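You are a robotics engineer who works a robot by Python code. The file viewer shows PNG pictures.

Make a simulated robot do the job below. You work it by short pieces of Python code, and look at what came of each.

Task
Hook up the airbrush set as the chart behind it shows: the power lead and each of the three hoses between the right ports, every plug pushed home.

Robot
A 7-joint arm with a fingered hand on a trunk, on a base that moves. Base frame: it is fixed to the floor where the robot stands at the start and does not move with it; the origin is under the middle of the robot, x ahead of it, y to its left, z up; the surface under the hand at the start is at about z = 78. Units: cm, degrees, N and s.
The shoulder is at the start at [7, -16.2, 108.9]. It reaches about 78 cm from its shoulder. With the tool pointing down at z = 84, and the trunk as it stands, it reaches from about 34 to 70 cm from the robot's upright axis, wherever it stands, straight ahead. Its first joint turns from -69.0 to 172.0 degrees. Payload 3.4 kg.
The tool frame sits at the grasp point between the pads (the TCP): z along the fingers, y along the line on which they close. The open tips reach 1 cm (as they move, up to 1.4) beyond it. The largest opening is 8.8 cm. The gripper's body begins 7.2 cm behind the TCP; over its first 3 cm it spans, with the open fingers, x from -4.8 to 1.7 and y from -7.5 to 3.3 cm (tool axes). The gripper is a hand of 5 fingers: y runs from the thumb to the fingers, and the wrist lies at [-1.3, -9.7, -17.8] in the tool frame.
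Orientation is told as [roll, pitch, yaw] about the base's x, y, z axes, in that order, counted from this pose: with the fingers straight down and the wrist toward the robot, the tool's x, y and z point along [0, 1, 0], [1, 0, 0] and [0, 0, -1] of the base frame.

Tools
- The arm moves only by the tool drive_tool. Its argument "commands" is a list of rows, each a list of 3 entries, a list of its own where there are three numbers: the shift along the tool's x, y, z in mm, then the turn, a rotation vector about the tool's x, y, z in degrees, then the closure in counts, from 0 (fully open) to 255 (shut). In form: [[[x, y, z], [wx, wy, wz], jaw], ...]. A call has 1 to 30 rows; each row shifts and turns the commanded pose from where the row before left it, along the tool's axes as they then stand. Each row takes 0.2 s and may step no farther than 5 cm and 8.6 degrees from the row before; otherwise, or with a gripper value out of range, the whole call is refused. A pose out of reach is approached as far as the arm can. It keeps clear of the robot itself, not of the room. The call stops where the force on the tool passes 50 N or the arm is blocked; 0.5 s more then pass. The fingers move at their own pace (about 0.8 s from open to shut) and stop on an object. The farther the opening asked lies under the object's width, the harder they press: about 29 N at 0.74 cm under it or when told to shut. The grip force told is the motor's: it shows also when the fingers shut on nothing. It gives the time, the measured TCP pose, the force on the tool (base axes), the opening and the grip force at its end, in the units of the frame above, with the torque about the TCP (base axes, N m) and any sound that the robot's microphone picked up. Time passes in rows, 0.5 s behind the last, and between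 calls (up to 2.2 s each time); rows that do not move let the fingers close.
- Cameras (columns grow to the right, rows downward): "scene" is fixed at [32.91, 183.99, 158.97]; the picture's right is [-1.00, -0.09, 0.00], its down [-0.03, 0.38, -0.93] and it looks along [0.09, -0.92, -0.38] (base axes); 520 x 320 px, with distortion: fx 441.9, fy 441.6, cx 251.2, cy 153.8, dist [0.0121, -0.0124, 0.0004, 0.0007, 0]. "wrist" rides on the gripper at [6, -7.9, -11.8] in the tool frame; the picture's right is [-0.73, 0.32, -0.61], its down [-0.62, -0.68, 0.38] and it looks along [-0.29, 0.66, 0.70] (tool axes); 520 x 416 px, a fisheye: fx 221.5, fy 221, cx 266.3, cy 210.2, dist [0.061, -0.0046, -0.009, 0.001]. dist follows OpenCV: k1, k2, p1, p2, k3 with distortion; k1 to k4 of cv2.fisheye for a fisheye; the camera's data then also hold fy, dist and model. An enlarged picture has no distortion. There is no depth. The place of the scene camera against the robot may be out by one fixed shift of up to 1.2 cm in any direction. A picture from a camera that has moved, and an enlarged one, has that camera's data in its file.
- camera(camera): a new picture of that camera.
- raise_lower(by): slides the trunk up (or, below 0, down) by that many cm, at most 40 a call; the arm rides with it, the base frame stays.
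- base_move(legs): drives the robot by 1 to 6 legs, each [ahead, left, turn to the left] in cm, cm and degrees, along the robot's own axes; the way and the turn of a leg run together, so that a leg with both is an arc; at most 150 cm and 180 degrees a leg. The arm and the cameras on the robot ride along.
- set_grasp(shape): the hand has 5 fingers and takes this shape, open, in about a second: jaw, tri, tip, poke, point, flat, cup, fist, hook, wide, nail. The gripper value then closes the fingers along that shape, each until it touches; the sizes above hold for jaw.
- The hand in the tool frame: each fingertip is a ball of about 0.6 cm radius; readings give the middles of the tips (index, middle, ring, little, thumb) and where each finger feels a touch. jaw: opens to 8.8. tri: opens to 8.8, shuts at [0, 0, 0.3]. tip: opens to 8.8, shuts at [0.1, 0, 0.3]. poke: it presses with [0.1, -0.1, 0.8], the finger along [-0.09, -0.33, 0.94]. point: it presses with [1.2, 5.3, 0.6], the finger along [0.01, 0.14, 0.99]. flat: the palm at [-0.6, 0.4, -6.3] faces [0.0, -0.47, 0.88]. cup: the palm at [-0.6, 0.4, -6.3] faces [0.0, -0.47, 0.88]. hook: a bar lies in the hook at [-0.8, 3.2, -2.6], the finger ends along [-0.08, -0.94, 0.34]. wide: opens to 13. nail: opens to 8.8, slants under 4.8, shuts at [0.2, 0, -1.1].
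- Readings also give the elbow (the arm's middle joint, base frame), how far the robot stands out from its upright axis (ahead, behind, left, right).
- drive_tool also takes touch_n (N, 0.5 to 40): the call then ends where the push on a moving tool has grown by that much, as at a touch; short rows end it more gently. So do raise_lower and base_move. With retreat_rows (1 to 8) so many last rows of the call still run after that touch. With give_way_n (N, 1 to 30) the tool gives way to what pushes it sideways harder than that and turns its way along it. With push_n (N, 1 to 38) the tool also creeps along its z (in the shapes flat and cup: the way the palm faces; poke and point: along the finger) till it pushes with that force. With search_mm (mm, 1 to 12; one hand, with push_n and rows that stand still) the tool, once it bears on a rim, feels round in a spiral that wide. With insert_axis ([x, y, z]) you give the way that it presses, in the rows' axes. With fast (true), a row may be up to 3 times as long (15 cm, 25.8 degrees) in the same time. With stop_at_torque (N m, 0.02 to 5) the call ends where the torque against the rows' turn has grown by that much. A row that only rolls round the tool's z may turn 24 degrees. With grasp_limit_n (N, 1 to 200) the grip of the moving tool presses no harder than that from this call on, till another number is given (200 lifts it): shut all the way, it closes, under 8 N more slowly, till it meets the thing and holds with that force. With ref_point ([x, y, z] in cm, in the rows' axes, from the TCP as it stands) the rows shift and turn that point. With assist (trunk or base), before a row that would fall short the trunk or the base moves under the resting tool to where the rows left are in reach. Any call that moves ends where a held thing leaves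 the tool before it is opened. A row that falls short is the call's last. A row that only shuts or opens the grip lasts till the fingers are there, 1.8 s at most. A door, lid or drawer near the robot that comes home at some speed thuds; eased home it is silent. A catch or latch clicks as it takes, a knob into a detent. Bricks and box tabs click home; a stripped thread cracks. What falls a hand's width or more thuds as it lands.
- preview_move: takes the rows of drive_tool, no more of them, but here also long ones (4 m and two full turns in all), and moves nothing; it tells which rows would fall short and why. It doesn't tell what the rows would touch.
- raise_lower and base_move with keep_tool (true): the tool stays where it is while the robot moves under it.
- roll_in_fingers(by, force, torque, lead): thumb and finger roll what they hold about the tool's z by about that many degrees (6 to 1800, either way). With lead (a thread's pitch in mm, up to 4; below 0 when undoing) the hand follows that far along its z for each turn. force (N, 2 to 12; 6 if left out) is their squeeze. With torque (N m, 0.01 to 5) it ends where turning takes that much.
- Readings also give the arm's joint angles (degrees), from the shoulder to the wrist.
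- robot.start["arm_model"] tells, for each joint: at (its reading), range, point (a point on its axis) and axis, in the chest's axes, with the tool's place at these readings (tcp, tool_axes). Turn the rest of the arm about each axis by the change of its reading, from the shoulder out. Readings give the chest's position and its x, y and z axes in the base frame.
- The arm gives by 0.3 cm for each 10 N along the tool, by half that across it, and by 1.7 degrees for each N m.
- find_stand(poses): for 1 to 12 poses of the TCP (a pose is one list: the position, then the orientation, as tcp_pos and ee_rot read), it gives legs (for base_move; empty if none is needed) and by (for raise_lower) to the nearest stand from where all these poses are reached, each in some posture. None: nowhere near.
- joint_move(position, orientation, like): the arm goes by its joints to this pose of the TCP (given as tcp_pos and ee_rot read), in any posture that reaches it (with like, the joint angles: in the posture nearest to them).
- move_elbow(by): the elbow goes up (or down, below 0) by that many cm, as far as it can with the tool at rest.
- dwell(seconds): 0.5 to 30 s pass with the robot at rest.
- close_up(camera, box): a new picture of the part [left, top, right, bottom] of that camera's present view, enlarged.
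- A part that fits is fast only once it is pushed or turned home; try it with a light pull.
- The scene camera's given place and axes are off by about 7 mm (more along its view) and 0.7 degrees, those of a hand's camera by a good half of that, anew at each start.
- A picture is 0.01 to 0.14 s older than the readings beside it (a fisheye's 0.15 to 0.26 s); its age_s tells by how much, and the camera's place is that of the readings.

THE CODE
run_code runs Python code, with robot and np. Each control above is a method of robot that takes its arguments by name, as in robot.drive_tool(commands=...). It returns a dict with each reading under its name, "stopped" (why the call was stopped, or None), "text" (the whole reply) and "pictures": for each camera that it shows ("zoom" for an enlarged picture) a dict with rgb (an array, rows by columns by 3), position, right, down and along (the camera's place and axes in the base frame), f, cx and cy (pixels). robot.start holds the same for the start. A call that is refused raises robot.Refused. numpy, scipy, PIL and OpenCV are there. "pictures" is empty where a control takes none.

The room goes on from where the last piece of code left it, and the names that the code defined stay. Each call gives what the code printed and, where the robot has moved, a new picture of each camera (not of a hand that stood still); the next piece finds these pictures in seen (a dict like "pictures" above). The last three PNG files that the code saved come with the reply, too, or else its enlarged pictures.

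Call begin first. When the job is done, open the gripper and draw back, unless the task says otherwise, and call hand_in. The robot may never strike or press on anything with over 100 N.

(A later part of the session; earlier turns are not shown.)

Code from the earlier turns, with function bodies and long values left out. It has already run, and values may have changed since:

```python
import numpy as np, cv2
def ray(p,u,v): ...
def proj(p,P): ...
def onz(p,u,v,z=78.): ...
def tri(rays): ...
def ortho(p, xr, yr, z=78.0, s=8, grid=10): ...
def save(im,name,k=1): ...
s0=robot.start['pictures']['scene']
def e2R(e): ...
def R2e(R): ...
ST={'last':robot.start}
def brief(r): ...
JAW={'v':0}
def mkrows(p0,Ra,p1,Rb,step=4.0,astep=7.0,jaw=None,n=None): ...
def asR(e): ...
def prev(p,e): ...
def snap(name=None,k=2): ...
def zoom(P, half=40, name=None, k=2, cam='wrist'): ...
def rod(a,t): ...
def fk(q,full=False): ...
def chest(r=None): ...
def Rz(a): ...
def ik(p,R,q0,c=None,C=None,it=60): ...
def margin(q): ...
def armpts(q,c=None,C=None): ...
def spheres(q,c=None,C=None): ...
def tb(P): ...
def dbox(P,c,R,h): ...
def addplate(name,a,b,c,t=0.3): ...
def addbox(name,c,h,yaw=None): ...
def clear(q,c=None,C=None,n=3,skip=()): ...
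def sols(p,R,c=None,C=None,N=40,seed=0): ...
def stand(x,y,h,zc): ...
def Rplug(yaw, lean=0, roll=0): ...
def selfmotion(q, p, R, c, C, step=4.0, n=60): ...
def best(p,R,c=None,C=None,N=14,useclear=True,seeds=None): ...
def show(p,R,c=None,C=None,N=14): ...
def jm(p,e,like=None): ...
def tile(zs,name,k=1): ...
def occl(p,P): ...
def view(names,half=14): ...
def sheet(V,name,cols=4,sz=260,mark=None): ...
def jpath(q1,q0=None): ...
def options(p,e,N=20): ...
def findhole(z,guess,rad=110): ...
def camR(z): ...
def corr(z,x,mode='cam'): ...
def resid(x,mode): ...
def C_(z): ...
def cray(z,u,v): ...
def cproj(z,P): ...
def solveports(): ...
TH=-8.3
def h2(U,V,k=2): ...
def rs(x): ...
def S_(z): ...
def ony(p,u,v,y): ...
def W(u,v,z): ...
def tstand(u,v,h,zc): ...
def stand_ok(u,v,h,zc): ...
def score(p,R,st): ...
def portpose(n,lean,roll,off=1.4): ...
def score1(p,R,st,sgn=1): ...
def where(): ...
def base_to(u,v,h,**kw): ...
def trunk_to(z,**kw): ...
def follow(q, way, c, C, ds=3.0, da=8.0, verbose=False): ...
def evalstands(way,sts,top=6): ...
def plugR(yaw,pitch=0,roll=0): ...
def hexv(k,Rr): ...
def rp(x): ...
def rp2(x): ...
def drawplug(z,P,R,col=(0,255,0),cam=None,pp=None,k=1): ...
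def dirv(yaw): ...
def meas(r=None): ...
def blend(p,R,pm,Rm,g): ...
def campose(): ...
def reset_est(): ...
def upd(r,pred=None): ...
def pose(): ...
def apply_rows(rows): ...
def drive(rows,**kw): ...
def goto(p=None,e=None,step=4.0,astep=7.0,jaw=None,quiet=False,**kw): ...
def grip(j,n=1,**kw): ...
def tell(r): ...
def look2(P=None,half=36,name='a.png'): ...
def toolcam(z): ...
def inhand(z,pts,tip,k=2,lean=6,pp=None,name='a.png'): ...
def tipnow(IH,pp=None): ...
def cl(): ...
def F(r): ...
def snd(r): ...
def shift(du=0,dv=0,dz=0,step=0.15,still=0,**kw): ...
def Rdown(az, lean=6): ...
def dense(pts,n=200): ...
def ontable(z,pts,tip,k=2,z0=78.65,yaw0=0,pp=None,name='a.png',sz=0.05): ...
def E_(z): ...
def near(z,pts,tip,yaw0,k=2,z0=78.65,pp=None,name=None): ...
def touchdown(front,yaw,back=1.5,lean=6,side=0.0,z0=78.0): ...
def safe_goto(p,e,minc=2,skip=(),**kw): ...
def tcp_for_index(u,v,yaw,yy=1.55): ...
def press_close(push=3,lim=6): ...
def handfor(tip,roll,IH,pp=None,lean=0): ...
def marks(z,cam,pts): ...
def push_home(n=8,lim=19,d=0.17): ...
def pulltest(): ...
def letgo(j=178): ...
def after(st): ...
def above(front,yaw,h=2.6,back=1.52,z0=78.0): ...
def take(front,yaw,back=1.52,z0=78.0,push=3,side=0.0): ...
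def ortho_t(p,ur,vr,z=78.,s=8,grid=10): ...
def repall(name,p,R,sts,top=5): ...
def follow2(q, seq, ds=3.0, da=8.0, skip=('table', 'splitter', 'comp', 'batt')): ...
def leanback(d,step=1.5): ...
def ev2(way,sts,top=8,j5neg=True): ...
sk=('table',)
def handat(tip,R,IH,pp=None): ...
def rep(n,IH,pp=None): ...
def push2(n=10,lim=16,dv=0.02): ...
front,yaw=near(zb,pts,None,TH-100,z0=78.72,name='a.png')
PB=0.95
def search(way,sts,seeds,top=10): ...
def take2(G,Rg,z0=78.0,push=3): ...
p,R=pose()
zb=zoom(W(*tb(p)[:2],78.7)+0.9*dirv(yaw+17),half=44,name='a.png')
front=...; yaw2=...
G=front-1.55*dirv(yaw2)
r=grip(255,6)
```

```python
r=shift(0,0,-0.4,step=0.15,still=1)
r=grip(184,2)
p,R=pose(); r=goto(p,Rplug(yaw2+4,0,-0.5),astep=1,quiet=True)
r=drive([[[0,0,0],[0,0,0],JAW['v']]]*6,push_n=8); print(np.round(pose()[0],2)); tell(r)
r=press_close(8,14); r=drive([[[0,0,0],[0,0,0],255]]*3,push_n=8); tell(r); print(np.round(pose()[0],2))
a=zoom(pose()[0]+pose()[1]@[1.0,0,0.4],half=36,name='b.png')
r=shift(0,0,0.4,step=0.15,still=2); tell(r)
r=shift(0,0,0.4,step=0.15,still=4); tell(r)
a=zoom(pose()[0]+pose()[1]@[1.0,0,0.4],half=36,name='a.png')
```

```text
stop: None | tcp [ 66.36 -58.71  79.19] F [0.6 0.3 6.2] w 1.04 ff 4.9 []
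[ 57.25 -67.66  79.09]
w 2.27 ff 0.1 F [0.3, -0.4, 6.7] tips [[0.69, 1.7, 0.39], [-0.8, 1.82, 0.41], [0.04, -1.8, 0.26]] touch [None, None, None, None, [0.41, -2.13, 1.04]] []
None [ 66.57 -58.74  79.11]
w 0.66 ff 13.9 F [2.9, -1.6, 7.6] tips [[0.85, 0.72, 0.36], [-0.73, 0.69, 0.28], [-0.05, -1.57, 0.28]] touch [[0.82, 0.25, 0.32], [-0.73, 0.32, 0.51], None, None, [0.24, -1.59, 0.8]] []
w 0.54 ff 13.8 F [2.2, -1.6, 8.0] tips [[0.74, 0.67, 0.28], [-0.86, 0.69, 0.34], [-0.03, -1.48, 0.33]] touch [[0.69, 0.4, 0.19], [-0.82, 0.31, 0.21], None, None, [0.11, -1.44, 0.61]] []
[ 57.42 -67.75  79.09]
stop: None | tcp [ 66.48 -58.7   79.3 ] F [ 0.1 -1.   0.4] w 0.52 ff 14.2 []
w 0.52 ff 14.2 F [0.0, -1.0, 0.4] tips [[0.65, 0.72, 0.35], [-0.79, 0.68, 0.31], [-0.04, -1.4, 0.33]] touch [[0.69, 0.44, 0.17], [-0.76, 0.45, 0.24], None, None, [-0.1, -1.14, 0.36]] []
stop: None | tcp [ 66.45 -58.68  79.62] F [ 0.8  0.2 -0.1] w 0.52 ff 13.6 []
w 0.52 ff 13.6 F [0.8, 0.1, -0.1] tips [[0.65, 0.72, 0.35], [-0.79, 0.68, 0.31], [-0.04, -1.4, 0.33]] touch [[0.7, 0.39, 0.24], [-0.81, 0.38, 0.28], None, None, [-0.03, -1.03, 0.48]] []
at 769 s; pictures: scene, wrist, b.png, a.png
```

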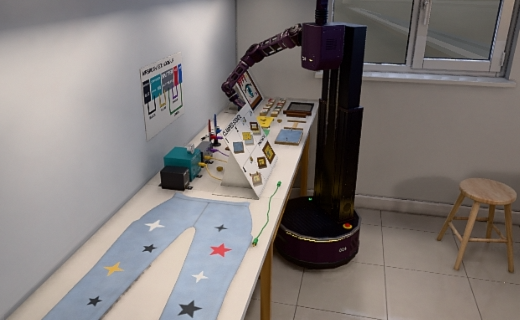

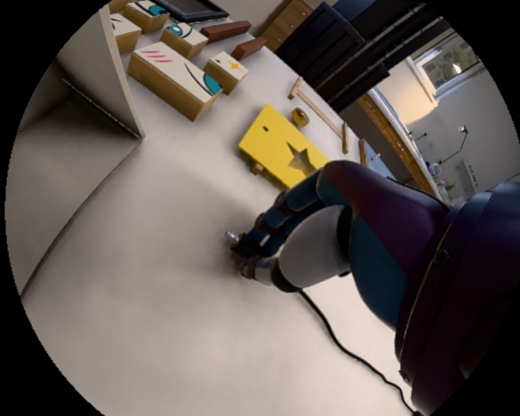

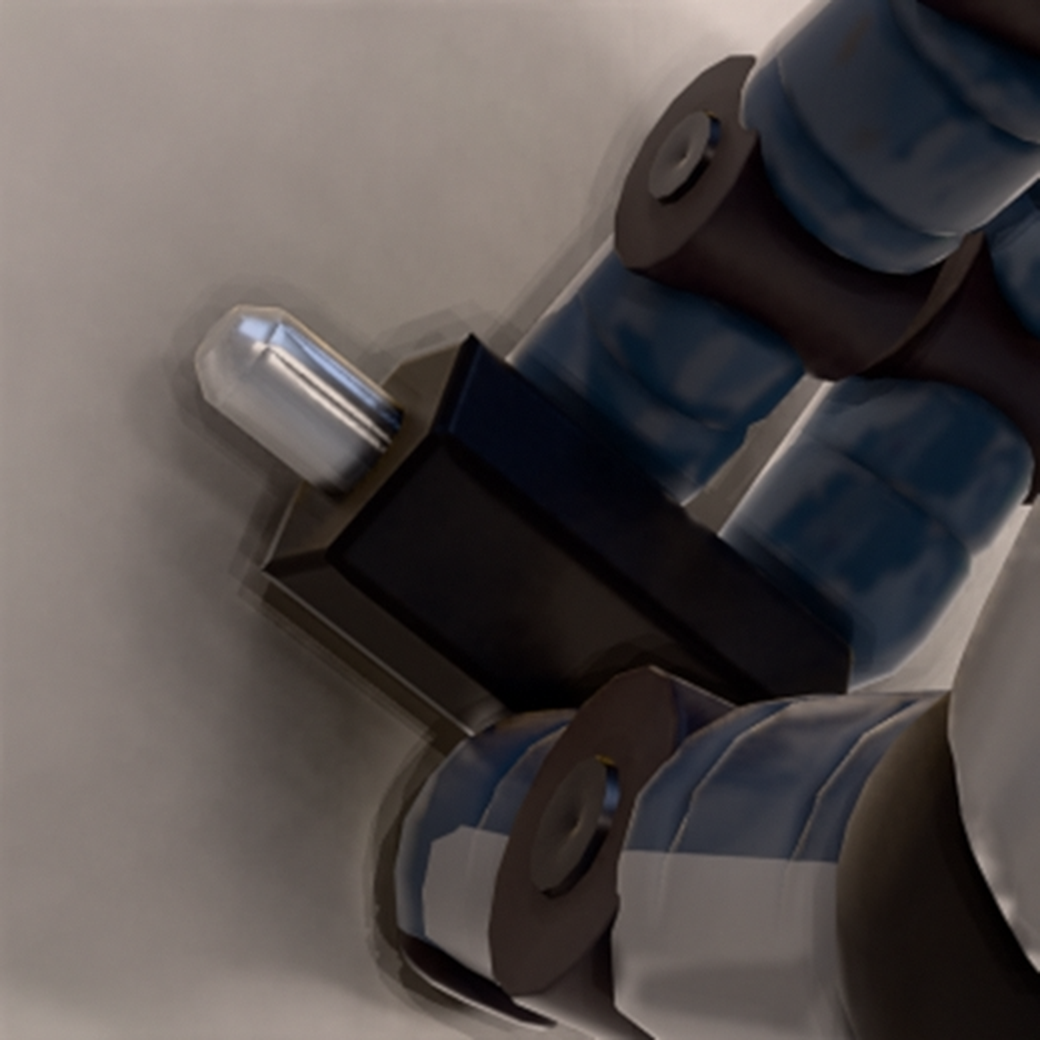

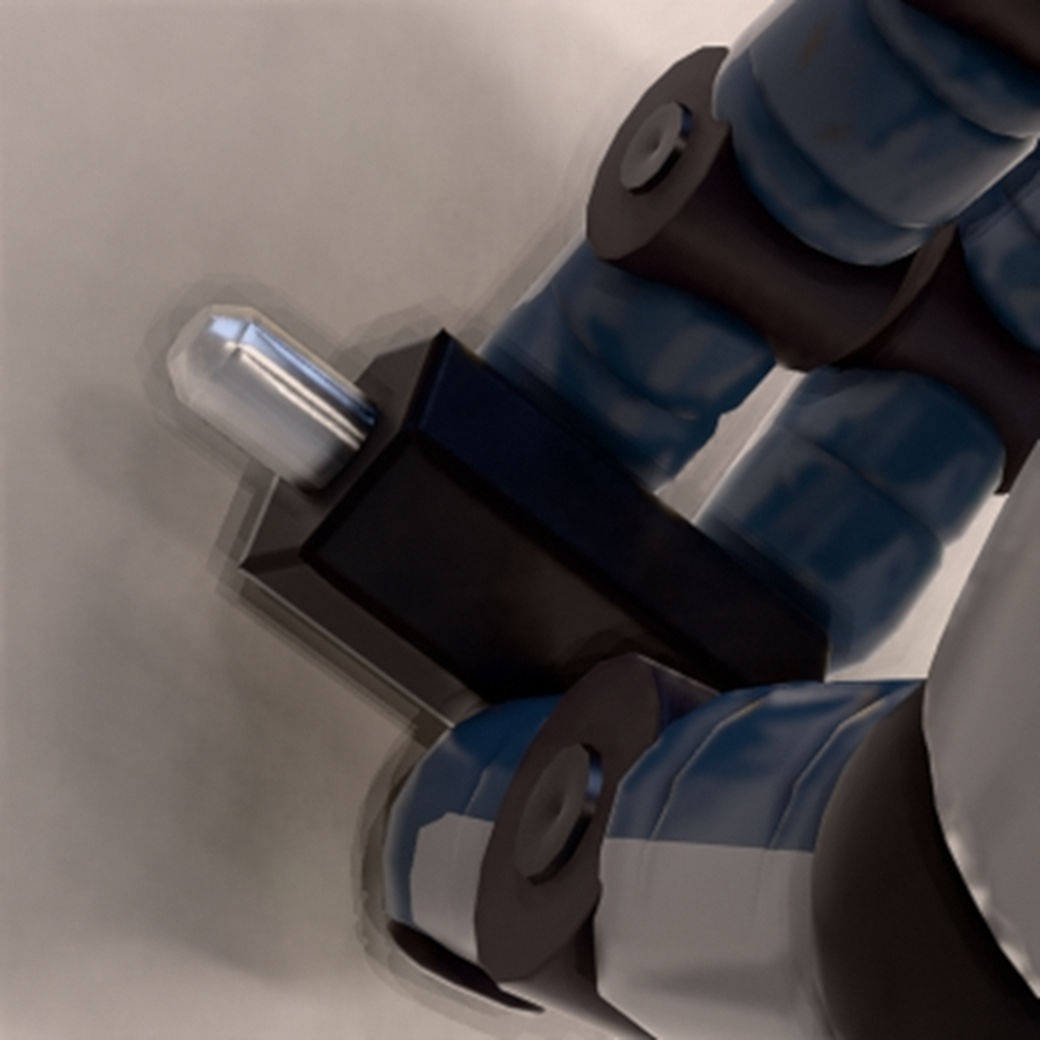

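```python
r=shift(-0.8,2.0,2.5,step=0.5,still=2); tell(r)
a1=zoom(pose()[0]+pose()[1]@[1.0,0,0.4],half=36)
r=upd(robot.dwell(seconds=8)); tell(r)
a2=zoom(pose()[0]+pose()[1]@[1.0,0,0.4],half=36); tile([a1,a2],'a.png')
```

```text
stop: None | tcp [ 65.65 -56.69  82.09] F [-0.1  0.2  0.5] w 0.52 ff 14.1 []
w 0.52 ff 14.1 F [-0.1, 0.2, 0.5] tips [[0.65, 0.72, 0.35], [-0.79, 0.68, 0.31], [-0.04, -1.4, 0.33]] touch [[0.69, 0.39, 0.14], [-0.8, 0.41, 0.25], None, None, [-0.08, -1.12, 0.37]] []
w 0.49 ff 13.5 F [-0.3, -0.3, -0.9] tips [[0.9, 0.76, 0.4], [-0.72, 0.74, 0.31], [0.1, -1.32, 0.31]] touch [[0.88, 0.38, 0.29], [-0.74, 0.46, 0.2], None, None, [0.12, -0.99, 0.38]] []
at 779 s; pictures: scene, wrist, a.png
```

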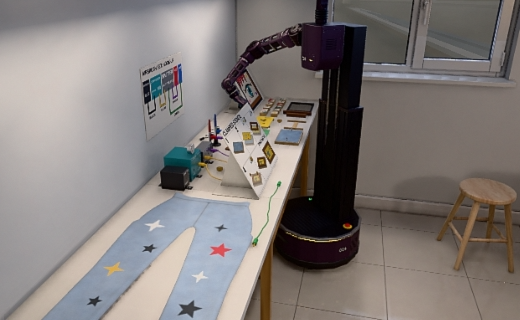

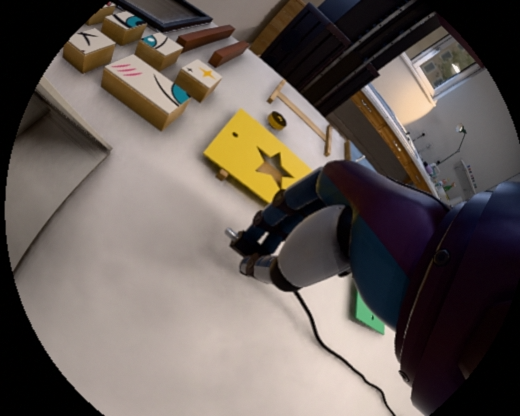

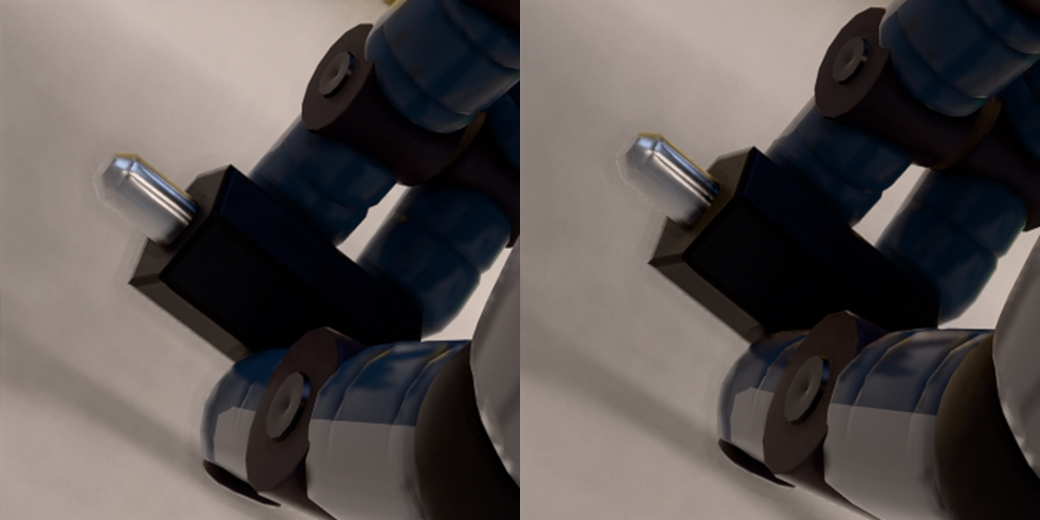

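```python
q0=np.array(ST['last']['joint angles'],float); p0,R0_=pose(); sA=where()
P1=(W(66,-53,88),Rplug(TH-85,8,15)); P2=(W(69,-48,103),Rplug(TH-65,20,28)); P3=(W(71,-43,115),Rplug(TH-35,35,30)); P4=(W(70,-41,130),Rplug(TH-5,48,30))
s1=(*sA[:3],144); 
for s2 in [(8,-35,35,144),(4,-25,32,144),(6,-20,32,144)]:
    print(s2)
    seq=[(p0,R0_,sA),(*P1,sA),(P1[0]+[0,0,12],P1[1],(*sA[:3],141)),(*P2,s1),(*P2,s2),(*P3,s2),(*P4,s2)]
    follow2(q0,seq,skip=('table',))
```

```text
(8, -35, 35, 144)
   0 [  79   66 -121   97  -81   66   64] 12 (6.0, 'cam', 'eye')
   1 [  79   65 -121   96  -80   65   63] 16 (10.0, 'fore', 'wall')
   2 [  84   51 -129   98  -99   66   77] 14 (10.9, 'cam', 'wall')
   3 [  78   58 -121   73  -94   66   41] 13 (11.5, 'cam', 'wall')
   4 [ 104   58 -136   96 -110   75   44] 6 (11.6, 'cam', 'wall')
   fail at seg 5 0.83 [ 131.   64. -147.  115. -118.   81.   32.]
(4, -25, 32, 144)
   0 [  79   66 -121   97  -81   66   64] 12 (6.0, 'cam', 'eye')
   1 [  79   65 -121   96  -80   65   63] 16 (10.0, 'fore', 'wall')
   2 [  84   51 -129   98  -99   66   77] 14 (10.9, 'cam', 'wall')
   3 [  72   58 -116   53  -89   63   19] 13 (11.5, 'cam', 'wall')
   4 [  99   66 -129   85 -113   71   25] 10 (11.6, 'cam', 'wall')
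   5 [ 137   80 -142  109 -126   81    6] 0 (13.3, 'cam', 'wall')
(6, -20, 32, 144)
   0 [  79   66 -121   97  -81   66   64] 12 (6.0, 'cam', 'eye')
   1 [  79   65 -121   96  -80   65   63] 16 (10.0, 'fore', 'wall')
   2 [  84   51 -129   98  -99   66   77] 14 (10.9, 'cam', 'wall')
   3 [  71   66 -115   59  -91   61   17] 13 (11.5, 'cam', 'wall')
   4 [  97   77 -124   90 -119   73   21] 8 (11.6, 'cam', 'wall')
   fail at seg 5 0.67 [ 138.   88. -147.  107. -128.   81.    7.]
at 779 s; pictures: none, as the robot has not moved
```

```python
r=safe_goto(*P1,step=1.0,astep=2.5,skip=sk); cl()
r=trunk_to(143); cl()
r=safe_goto(W(69,-48,105),Rplug(TH-65,22,28),step=1.0,astep=2.5,skip=sk); cl(); tell(r)
r=base_to(8,-32,35,keep_tool=True); cl()
z1=zoom(tuple(proj(S_(s0),W(72,-35,92))),half=55,cam='scene',name='b.png')
```

```text
t 781.1 stop None pos [57.83, -62.02, 87.89] rot [8.2, 15.2, 176.6] F [0.5, -0.5, -0.4] T [0.01, -0.01, -0.01] w 0.47 ff 13.7
   q [61.2, 67.9, -96.2, 96.7, -87.9, 74.5, 65.3] elb [51.06, -77.31, 121.1] base [11.8, -50.32, 31.7] chest [11.94, -50.42, 128.56]
[(9.9, 'fore', 'wall'), (9.9, 'wrist', 'wall'), (10.8, 'cam', 'wall'), (11.8, 'cam', 'eye')]
t 783.5 stop None pos [57.92, -61.95, 102.28] rot [8.2, 15.1, 176.6] F [0.1, -0.2, -0.5] T [0.0, 0.03, 0.0] w 0.45 ff 14.8
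   q [62.5, 67.9, -97.5, 96.8, -87.4, 74.3, 65.3] elb [51.07, -77.33, 136.07] base [11.8, -50.31, 31.7] chest [11.84, -50.45, 142.84]
[(10.0, 'fore', 'wall'), (10.0, 'wrist', 'wall'), (10.8, 'cam', 'wall'), (12.5, 'flange', 'wall')]
t 786.1 stop None pos [61.4, -57.44, 105.23] rot [21.6, 28.0, -163.5] F [-1.4, 0.5, 0.0] T [-0.02, -0.02, 0.01] w 0.46 ff 14.1
   q [83.5, 54.9, -121.0, 102.6, -100.1, 75.8, 78.5] elb [54.95, -70.44, 139.32] base [11.8, -50.31, 31.7] chest [11.97, -50.41, 142.9]
[(11.6, 'cam', 'wall'), (13.8, 'fore', 'wall'), (13.8, 'wrist', 'wall'), (14.6, 'flange', 'wall')]
w 0.46 ff 14.1 F [-1.4, 0.5, 0.0] tips [[0.8, 0.82, 0.4], [-0.67, 0.79, 0.28], [0.08, -1.31, 0.23]] touch [[0.85, 0.42, 0.36], [-0.69, 0.4, 0.21], None, None, [0.13, -0.92, 0.46]] []
t 791.8 stop None pos [61.44, -57.49, 105.04] rot [21.8, 28.0, -163.6] F [-0.5, 0.7, -0.2] T [-0.03, 0.02, 0.01] w 0.46 ff 13.8
   q [85.3, 63.6, -124.0, 80.0, -96.7, 69.7, 42.8] elb [42.5, -61.35, 139.87] base [3.15, -32.91, 26.4] chest [3.65, -33.16, 142.66]
   stand [  7.9 -32.1  34.7 142.7]
[(11.6, 'cam', 'wall'), (13.7, 'fore', 'wall'), (13.7, 'wrist', 'wall'), (14.6, 'flange', 'wall')]
at 792 s; pictures: scene, wrist, b.png
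```

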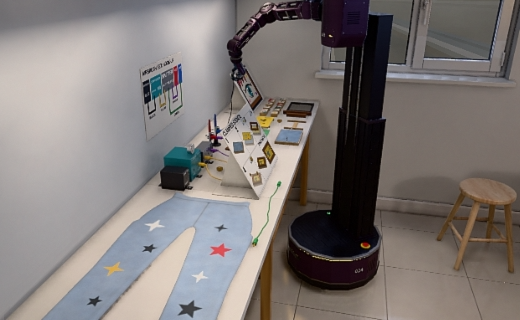

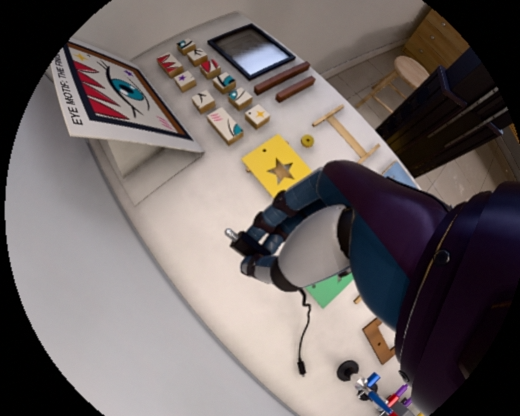

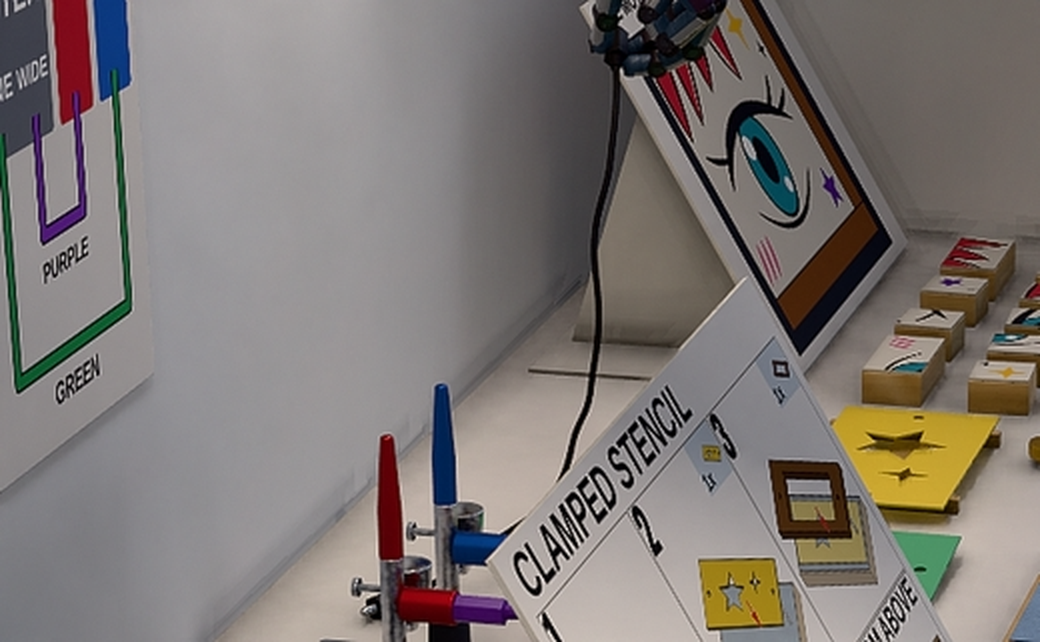

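```python
r=base_to(3,-27,33,keep_tool=True); cl()
r=upd(robot.move_elbow(by=3)); print(r['joint angles'])
P3=(W(72,-44,116),Rplug(TH-45,42,30)); P4=(W(71.5,-43,124),Rplug(TH-30,55,30))
prev(*P3); 
r=safe_goto(*P3,step=1.2,astep=2.5,skip=sk); cl(); tell(r)
w=snap('w.png'); prev(*P4)
```

```text
t 794.4 stop None pos [61.31, -57.55, 104.99] rot [21.7, 27.9, -163.5] F [0.1, 1.1, -0.4] T [0.03, -0.02, -0.02] w 0.46 ff 14.1
   q [80.8, 59.5, -120.8, 59.5, -90.3, 67.9, 24.4] elb [38.69, -54.6, 138.54] base [-0.92, -27.0, 24.6] chest [-0.6, -27.27, 142.67]
   stand [  3.  -26.9  32.9 142.7]
[(11.7, 'cam', 'wall'), (13.8, 'fore', 'wall'), (13.9, 'wrist', 'wall'), (14.7, 'flange', 'wall')]
[92.6, 54.0, -146.7, 60.2, -74.4, 58.4, 23.1]
every row is in reach
fingertips at the last pose, as now bent (base frame): [[64.9, -55.0, 116.0], [64.5, -53.8, 115.1], [61.1, -50.3, 118.6], [60.6, -49.3, 118.3], [66.1, -53.3, 116.6]]
t 797.9 stop None pos [65.1, -53.84, 116.09] rot [42.0, 29.8, -143.6] F [0.7, -0.5, 0.0] T [0.02, 0.02, 0.04] w 0.46 ff 14.1
   q [106.6, 55.5, -141.2, 78.1, -103.7, 75.1, 38.7] elb [39.37, -53.16, 145.58] base [-0.92, -26.99, 24.6] chest [-0.45, -27.15, 142.09]
[(12.1, 'cam', 'wall'), (13.4, 'thumb', 'wall'), (14.7, 'fing', 'wall'), (14.7, 'flange', 'wall')]
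w 0.46 ff 14.1 F [0.7, -0.5, 0.0] tips [[0.81, 0.67, 0.44], [-0.67, 0.79, 0.28], [-0.04, -1.25, 0.33]] touch [[0.77, 0.46, 0.31], [-0.74, 0.4, 0.22], None, None, [-0.02, -0.9, 0.39]] []
would fall short: row 3 (row 3: joint 3, 6 at its end (1 is at the shoulder); short by 1.5 cm and 3.0 degrees; another posture of the arm reaches the last pose; with assist the robot looks for a place from which the rows are in reach)
fingertips at the last pose, as now bent (base frame): [[64.7, -53.9, 124.1], [64.3, -52.9, 123.0], [59.9, -49.6, 125.5], [59.4, -48.8, 125.0], [65.6, -52.0, 124.6]]
at 798 s; pictures: scene, wrist, w.png
```

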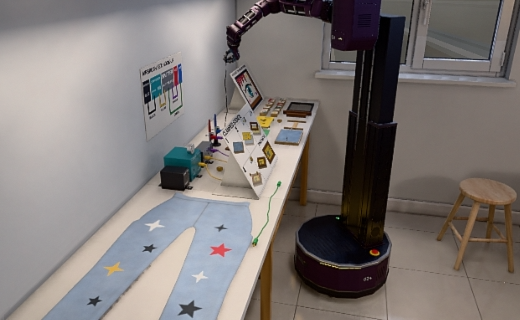

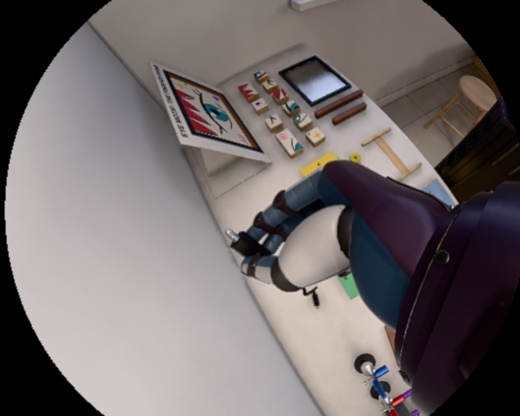

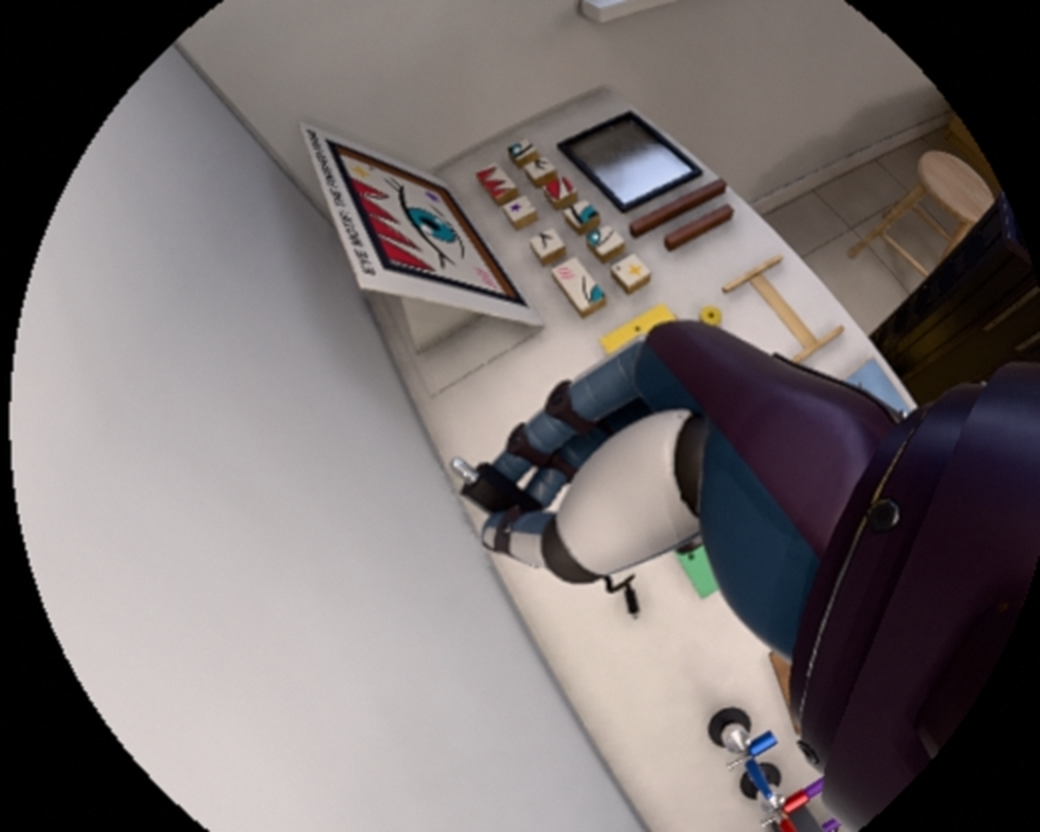

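```python
q0=np.array(ST['last']['joint angles'],float); p0,R0_=pose(); sA=where()
for s2 in [(-2,-22,32,144.4),(0,-15,32,144.4),(-4,-30,45,144.4),(0,-25,45,144.4)]:
  for Rm in [Rplug(TH-15,45,30),Rplug(TH-15,45,45)]:
    print(s2)
    seq=[(p0,R0_,sA),(W(71,-43,116),Rm,sA),(W(71,-43,116),Rm,s2),(W(70,-43,130),Rplug(TH-10,55,40),s2)]
    follow2(q0,seq,skip=('table',))
```

```text
(-2, -22, 32, 144.4)
   0 [  98   73 -123   96 -130   71   21] 5 (13.0, 'cam', 'wall')
   1 [  85   70 -113   76 -128   60    9] 13 (15.2, 'cam', 'wall')
   2 [ 107   83 -112   93 -129   70    7] 11 (15.9, 'cam', 'wall')
(-2, -22, 32, 144.4)
   0 [  87   81 -109   98 -131   60   23] 7 (13.2, 'cam', 'wall')
   1 [  75   76  -99   78 -124   49    9] 24 (16.1, 'thumb', 'wall')
   2 [ 109   83 -114   93 -129   70    7] 11 (16.4, 'fing', 'wall')
(0, -15, 32, 144.4)
   0 [  98   73 -123   96 -130   71   21] 5 (13.0, 'cam', 'wall')
   1 [  77   80 -103   78 -130   56    2] 12 (15.2, 'cam', 'wall')
   2 [  67   94  -71   94 -127   65   -1] 16 (15.9, 'cam', 'wall')
(0, -15, 32, 144.4)
   0 [  87   81 -109   98 -131   60   23] 7 (13.2, 'cam', 'wall')
   1 [  61   85  -86   78 -120   43    0] 24 (16.1, 'thumb', 'wall')
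   2 [  42   95  -48   94 -126   63    0] 18 (16.4, 'fing', 'wall')
(-4, -30, 45, 144.4)
   0 [  98   73 -123   96 -130   71   21] 5 (13.0, 'cam', 'wall')
   1 [  85   78 -113   77 -127   63   14] 10 (15.2, 'cam', 'wall')
   2 [  86   91  -89   94 -132   77   11] 4 (15.9, 'cam', 'wall')
(-4, -30, 45, 144.4)
   0 [  87   81 -109   98 -131   60   23] 7 (13.2, 'cam', 'wall')
   1 [  71   84  -96   80 -125   51   16] 22 (16.1, 'thumb', 'wall')
   2 [  65   91  -68   94 -131   76   11] 5 (16.4, 'fing', 'wall')
(0, -25, 45, 144.4)
   0 [  98   73 -123   96 -130   71   21] 5 (13.0, 'cam', 'wall')
   1 [  69   89  -97   89 -132   64   15] 10 (15.2, 'cam', 'wall')
   2 [  40  106  -56  104 -126   64   19] 14 (15.9, 'cam', 'wall')
(0, -25, 45, 144.4)
   0 [  87   81 -109   98 -131   60   23] 7 (13.2, 'cam', 'wall')
   1 [  47   95  -79   90 -127   46   21] 22 (16.1, 'thumb', 'wall')
   2 [  14  114  -43  104 -122   53   28] 27 (16.4, 'fing', 'wall')
at 798 s; pictures: none, as the robot has not moved
```

```python
r=safe_goto(W(71,-43,116),Rplug(TH-15,45,42),step=1.0,astep=2.5,skip=sk); cl()
r=base_to(0,-25,45,keep_tool=True); cl()
r=trunk_to(144.4)
r=safe_goto(W(71,-41,124),Rplug(TH-10,52,40),step=0.8,astep=2,skip=sk); cl()
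r=safe_goto(W(70,-41,131),Rplug(TH-10,55,38),step=0.8,astep=2,skip=sk); cl(); tell(r)
robot.dwell(seconds=3)
z1=zoom(tuple(proj(S_(s0),W(70,-41,104))),half=80,cam='scene',name='b.png')
```

```text
t 801.5 stop None pos [64.33, -52.65, 116.11] rot [45.1, 42.0, -113.2] F [0.1, 0.6, -0.7] T [-0.03, 0.0, -0.02] w 0.41 ff 14.2
   q [106.1, 78.6, -129.7, 99.7, -129.6, 62.0, 25.1] elb [32.69, -62.67, 141.83] base [-0.92, -26.99, 24.6] chest [-0.51, -27.34, 141.58]
[(16.0, 'cam', 'wall'), (16.0, 'thumb', 'wall'), (16.1, 'fing', 'wall'), (17.7, 'palm', 'wall')]
t 804.8 stop None pos [64.38, -52.34, 116.01] rot [45.0, 42.2, -113.1] F [0.6, 0.5, -0.7] T [-0.03, 0.04, 0.06] w 0.45 ff 13.6
   q [105.0, 98.2, -122.9, 94.3, -129.8, 60.7, 11.8] elb [29.44, -59.24, 139.62] base [-2.83, -24.67, 37.2] chest [-3.18, -24.95, 141.57]
   stand [  0.8 -24.8  45.5 141.6]
[(16.0, 'thumb', 'wall'), (16.1, 'cam', 'wall'), (16.1, 'fing', 'wall'), (17.7, 'palm', 'wall')]
t 805.9 stop None pos [64.32, -52.49, 118.72] rot [45.0, 42.2, -113.1] F [-0.2, -0.2, 0.0] T [-0.06, 0.01, 0.03] w 0.45 ff 13.5
   q [107.2, 98.4, -125.0, 94.3, -130.1, 60.9, 11.7] elb [29.19, -59.14, 142.4] base [-2.83, -24.67, 37.1] chest [-3.15, -25.01, 144.39]
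t 808.1 stop None pos [64.45, -50.68, 124.16] rot [52.2, 40.0, -108.4] F [0.3, -0.1, -0.6] T [0.01, -0.02, 0.0] w 0.53 ff 13.9
   q [108.0, 99.1, -117.7, 101.4, -135.4, 71.3, 12.8] elb [28.99, -59.29, 142.41] base [-2.83, -24.67, 37.1] chest [-3.17, -24.98, 144.39]
[(16.3, 'fing', 'wall'), (16.5, 'thumb', 'wall'), (17.4, 'cam', 'wall'), (18.0, 'palm', 'wall')]
t 811.2 stop None pos [63.31, -50.59, 131.07] rot [54.8, 38.1, -107.9] F [0.3, -0.8, 0.0] T [-0.02, -0.01, -0.01] w 0.54 ff 13.8
   q [96.3, 100.1, -97.6, 107.3, -134.0, 81.4, 11.1] elb [28.38, -59.84, 145.15] base [-2.83, -24.67, 37.1] chest [-3.0, -25.02, 145.61]
[(17.3, 'fing', 'wall'), (17.6, 'thumb', 'wall'), (18.9, 'cam', 'wall'), (19.1, 'palm', 'wall')]
w 0.54 ff 13.8 F [0.3, -0.8, 0.0] tips [[0.77, 0.68, 0.43], [-0.84, 0.8, 0.39], [0.01, -1.29, 0.29]] touch [[0.76, 0.42, 0.29], [-0.75, 0.36, 0.32], None, None, [-0.01, -0.85, 0.33]] []
at 814 s; pictures: scene, wrist, b.png
```

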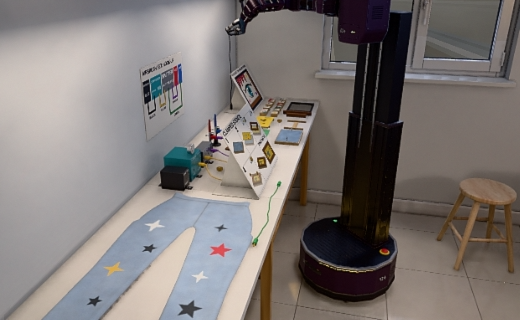

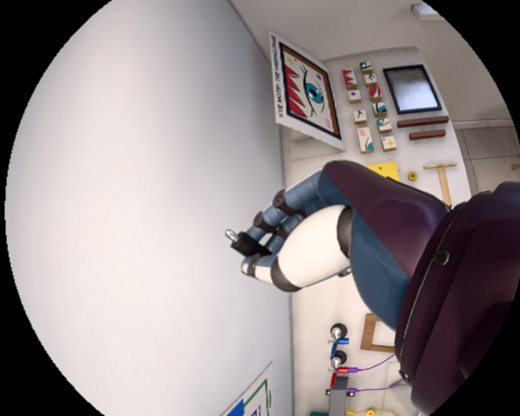

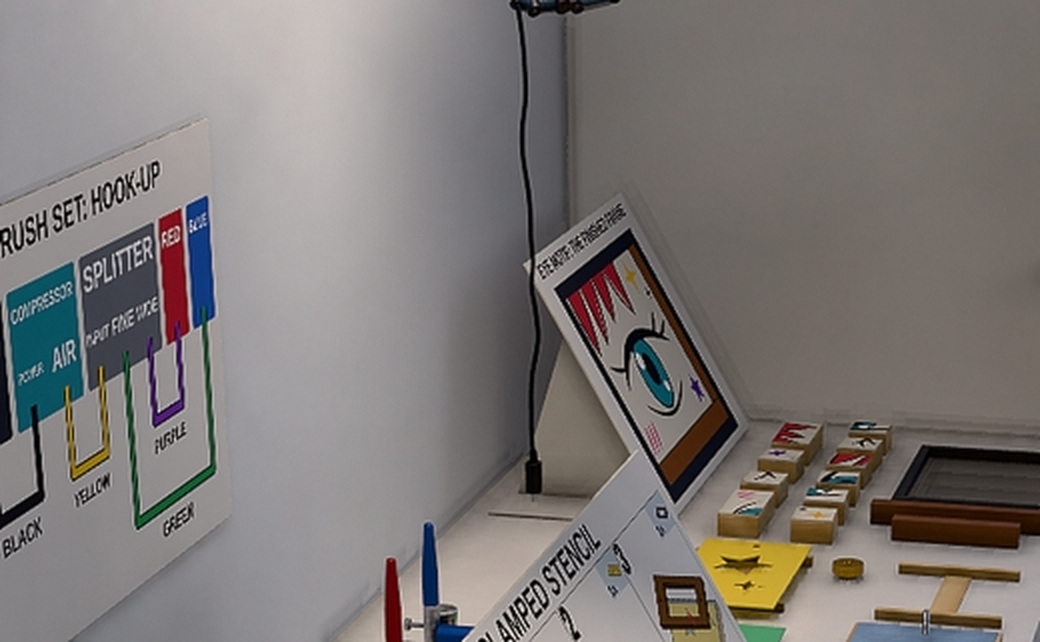

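```python
h=where()[2]
r=base_to(-34,-12,h); print(tb(pose()[0])); tell(r)
r=base_to(-45,-2,h); print(tb(pose()[0])); tell(r)
robot.dwell(seconds=2)
s=robot.camera(camera='scene')['pictures']['scene']; save(s['rgb'],'s.png',2)
```

```text
t 817.1 stop None pos [30.79, -32.6, 131.4] rot [55.0, 38.1, -108.0] F [-0.6, 0.3, 0.4] T [-0.01, 0.01, -0.02] w 0.43 ff 14.3
   q [91.7, 100.1, -93.2, 107.4, -133.4, 81.1, 11.5] elb [-3.91, -42.02, 145.35] base [-35.78, -6.9, 36.7] chest [-35.68, -7.26, 145.68]
   stand [-34.4 -12.   45.  145.7]
[ 35.13193797 -27.9925085  131.37958062]
w 0.43 ff 14.3 F [-0.6, 0.3, 0.4] tips [[0.8, 0.62, 0.28], [-0.76, 0.8, 0.37], [0.01, -1.29, 0.29]] touch [[0.9, 0.28, 0.35], [-0.86, 0.37, 0.25], None, None, [0.05, -0.98, 0.38]] []
t 819.3 stop None pos [21.86, -21.14, 131.34] rot [54.9, 38.3, -108.0] F [0.4, 0.6, -0.2] T [-0.01, -0.02, 0.01] w 0.52 ff 14.5
   q [91.7, 100.0, -93.2, 107.2, -133.3, 81.0, 11.4] elb [-13.31, -30.39, 145.34] base [-45.34, 4.38, 36.8] chest [-44.74, 4.07, 145.59]
   stand [-45.5  -2.2  45.1 145.6]
[ 24.62954822 -17.99458225 131.28726083]
w 0.52 ff 14.5 F [0.4, 0.6, -0.2] tips [[0.8, 0.62, 0.28], [-0.77, 0.68, 0.32], [0.12, -1.42, 0.28]] touch [[0.8, 0.26, 0.36], [-0.86, 0.49, 0.32], None, None, [0.17, -1.05, 0.27]] []
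at 821 s; pictures: scene, wrist, s.png
```

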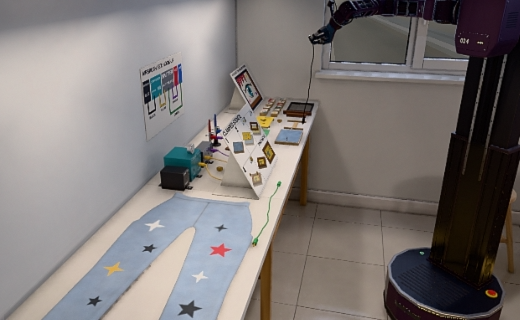

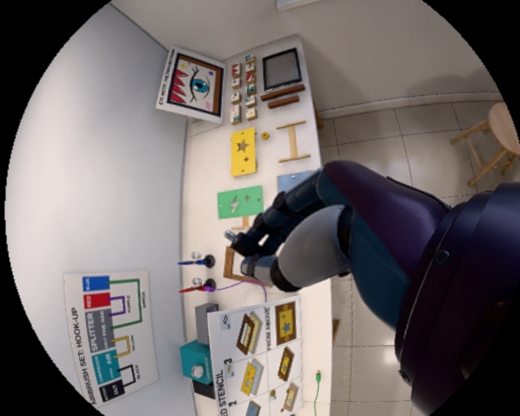

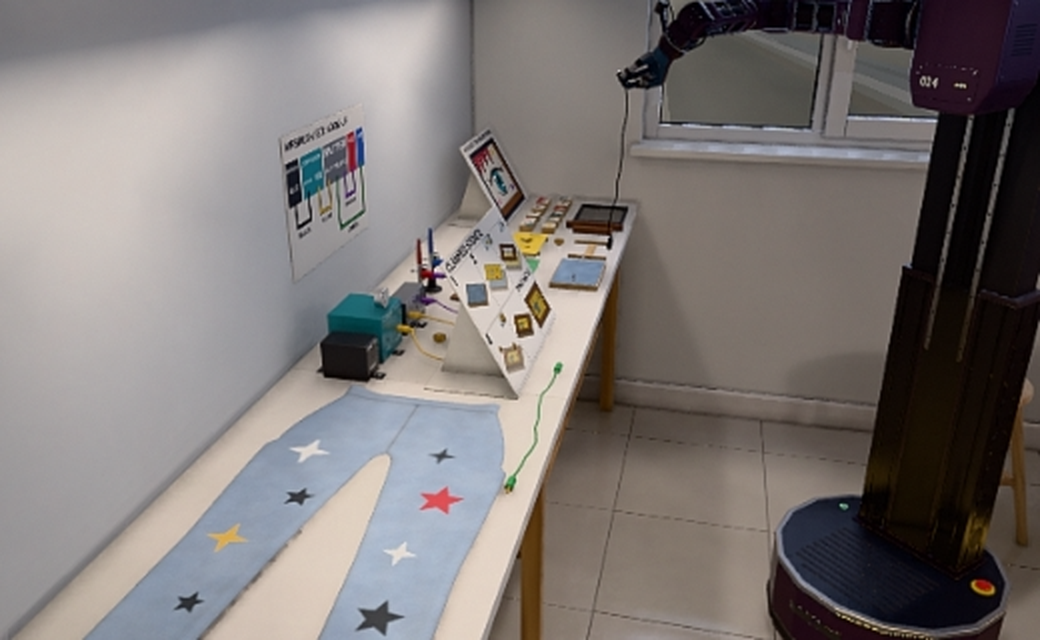

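```python
for uv in [(388,456),(372,464),(352,482),(300,530),(250,582),(390,470),(380,495),(362,545),(340,600)]:
    print(uv,np.round(tb(onz(S_(s),*h2(*uv,2),78.2)),1))
r=base_to(-45,95,h); print(tb(pose()[0])); tell(r)
robot.dwell(seconds=2)
r=base_to(-12,97,h); print(tb(pose()[0])); tell(r)
robot.dwell(seconds=4)
s=robot.camera(camera='scene')['pictures']['scene']; save(s['rgb'],'s.png',2)
```

```text
(388, 456) [54.4 62.1 78.2]
(372, 464) [56.2 65.1 78.2]
(352, 482) [57.5 70.8 78.2]
(300, 530) [60.3 84.5 78.2]
(250, 582) [62.  96.7 78.2]
(390, 470) [52.6 66.2 78.2]
(380, 495) [51.7 73.4 78.2]
(362, 545) [49.8 85.9 78.2]
(340, 600) [48.4 97.5 78.2]
t 828.9 stop None pos [35.85, 75.03, 131.27] rot [54.9, 38.2, -108.6] F [0.3, 0.0, -0.2] T [-0.02, -0.01, -0.02] w 0.46 ff 13.4
   q [91.7, 100.0, -93.2, 107.3, -133.3, 81.1, 11.4] elb [1.38, 66.41, 145.27] base [-30.65, 101.89, 36.3] chest [-30.34, 101.04, 145.59]
   stand [-45.   96.4  44.6 145.6]
[ 24.55178635  79.22059704 131.28479692]
w 0.46 ff 13.4 F [0.3, 0.0, -0.2] tips [[0.75, 0.69, 0.4], [-0.87, 0.7, 0.31], [0.02, -1.28, 0.29]] touch [[0.67, 0.3, 0.47], [-0.89, 0.38, 0.34], None, None, [-0.08, -0.94, 0.29]] []
t 833.7 stop None pos [68.97, 70.21, 131.17] rot [54.8, 38.2, -109.0] F [-0.3, 0.3, -0.7] T [0.01, -0.02, 0.0] w 0.46 ff 14.3
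   q [91.7, 100.0, -93.2, 107.3, -133.3, 81.0, 11.4] elb [33.62, 61.35, 145.58] base [2.43, 96.7, 36.0] chest [2.65, 96.65, 145.56]
   stand [-11.6  96.   44.3 145.6]
[ 57.96980122  79.32497382 131.2159862 ]
w 0.46 ff 14.3 F [-0.3, 0.3, -0.7] tips [[0.75, 0.69, 0.4], [-0.87, 0.7, 0.31], [-0.12, -1.32, 0.27]] touch [[0.7, 0.32, 0.41], [-0.94, 0.38, 0.29], None, None, [-0.11, -0.95, 0.24]] []
at 838 s; pictures: scene, wrist, s.png
```

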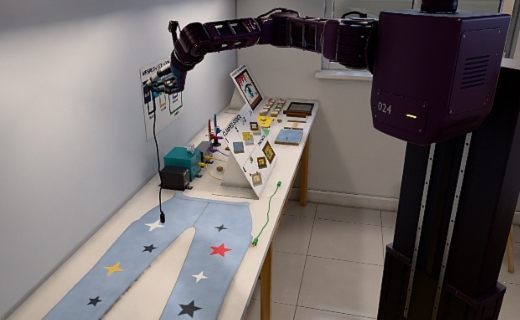

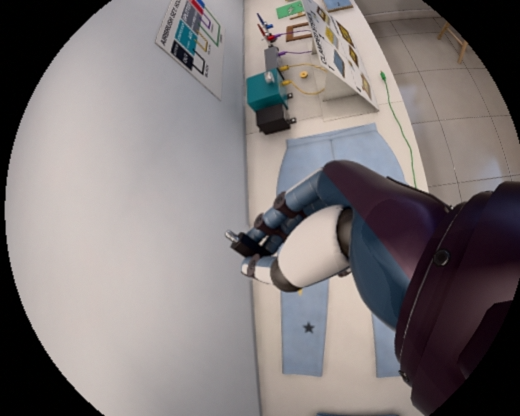

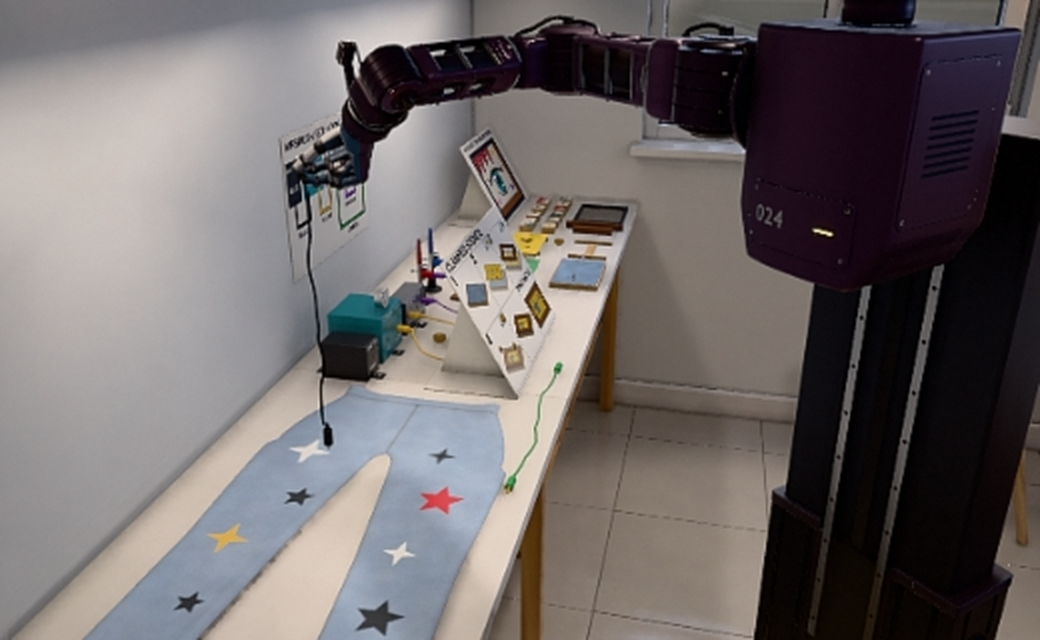

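```python
r=safe_goto(W(57.5,80,125.5),Rplug(TH-5,48,34),step=0.8,astep=2)
robot.dwell(seconds=1.5)
z1=zoom(tuple(proj(S_(s0),W(56,76,84))),half=60,cam='scene')
r=safe_goto(W(57.5,77,123),Rplug(TH-3,43,32),step=0.6,astep=2)
r=safe_goto(W(57.5,73,120.5),Rplug(TH,37,30),step=0.8,astep=2)
z2=zoom(tuple(proj(S_(s0),W(56,76,84))),half=60,cam='scene')
r=base_to(1,96,30,keep_tool=True)
r=safe_goto(W(58.5,65,115),Rplug(TH,26,30),step=1.0,astep=2)
z3=zoom(tuple(proj(S_(s0),W(56,76,84))),half=60,cam='scene')
tile([z1,z2,z3],'a.png'); tell(r)
```

```text
t 842.9 stop None pos [68.32, 70.97, 125.53] rot [48.1, 34.0, -103.1] F [-0.3, -0.1, 0.1] T [-0.04, -0.05, -0.02] w 0.46 ff 14.1
   q [86.2, 99.9, -97.7, 105.0, -132.0, 70.6, 4.3] elb [34.02, 61.63, 145.37] base [2.44, 96.7, 36.0] chest [2.73, 96.68, 145.62]
t 847.2 stop None pos [68.08, 67.95, 123.06] rot [42.8, 32.0, -101.5] F [-0.3, -0.4, -1.0] T [0.02, 0.03, 0.02] w 0.46 ff 13.9
   q [84.4, 102.2, -97.8, 99.7, -126.8, 64.9, -7.8] elb [32.71, 60.97, 144.5] base [2.44, 96.7, 36.0] chest [2.73, 96.54, 144.75]
t 849.1 stop None pos [67.36, 63.97, 120.51] rot [37.0, 30.2, -98.3] F [-0.9, -0.2, -0.3] T [0.02, -0.03, 0.01] w 0.46 ff 14.4
   q [81.8, 103.8, -99.4, 91.6, -119.0, 57.0, -23.9] elb [31.92, 60.6, 144.99] base [2.44, 96.7, 36.0] chest [2.72, 96.51, 144.75]
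t 854.5 stop None pos [67.4, 63.9, 120.67] rot [36.9, 30.2, -98.6] F [0.2, 0.1, 0.3] T [0.0, -0.02, 0.0] w 0.46 ff 13.8
   q [79.6, 101.2, -97.3, 121.0, -130.0, 67.8, -7.3] elb [35.54, 53.02, 145.05] base [14.87, 95.07, 21.7] chest [14.9, 94.95, 144.66]
   stand [  1.   96.2  30.  144.7]
t 857.2 stop None pos [67.37, 55.96, 114.94] rot [25.8, 30.1, -98.4] F [-0.7, -0.2, -0.4] T [-0.01, -0.03, 0.01] w 0.39 ff 13.7
   q [73.9, 100.8, -100.3, 99.2, -114.2, 52.2, -34.8] elb [35.51, 53.01, 145.05] base [14.87, 95.07, 21.7] chest [14.94, 94.93, 144.66]
w 0.39 ff 13.7 F [-0.7, -0.2, -0.4] tips [[0.68, 0.63, 0.39], [-0.88, 0.69, 0.27], [-0.03, -1.38, 0.23]] touch [[0.71, 0.3, 0.45], [-0.92, 0.26, 0.28], None, None, [0.02, -1.0, 0.31]] []
at 857 s; pictures: scene, wrist, a.png
```

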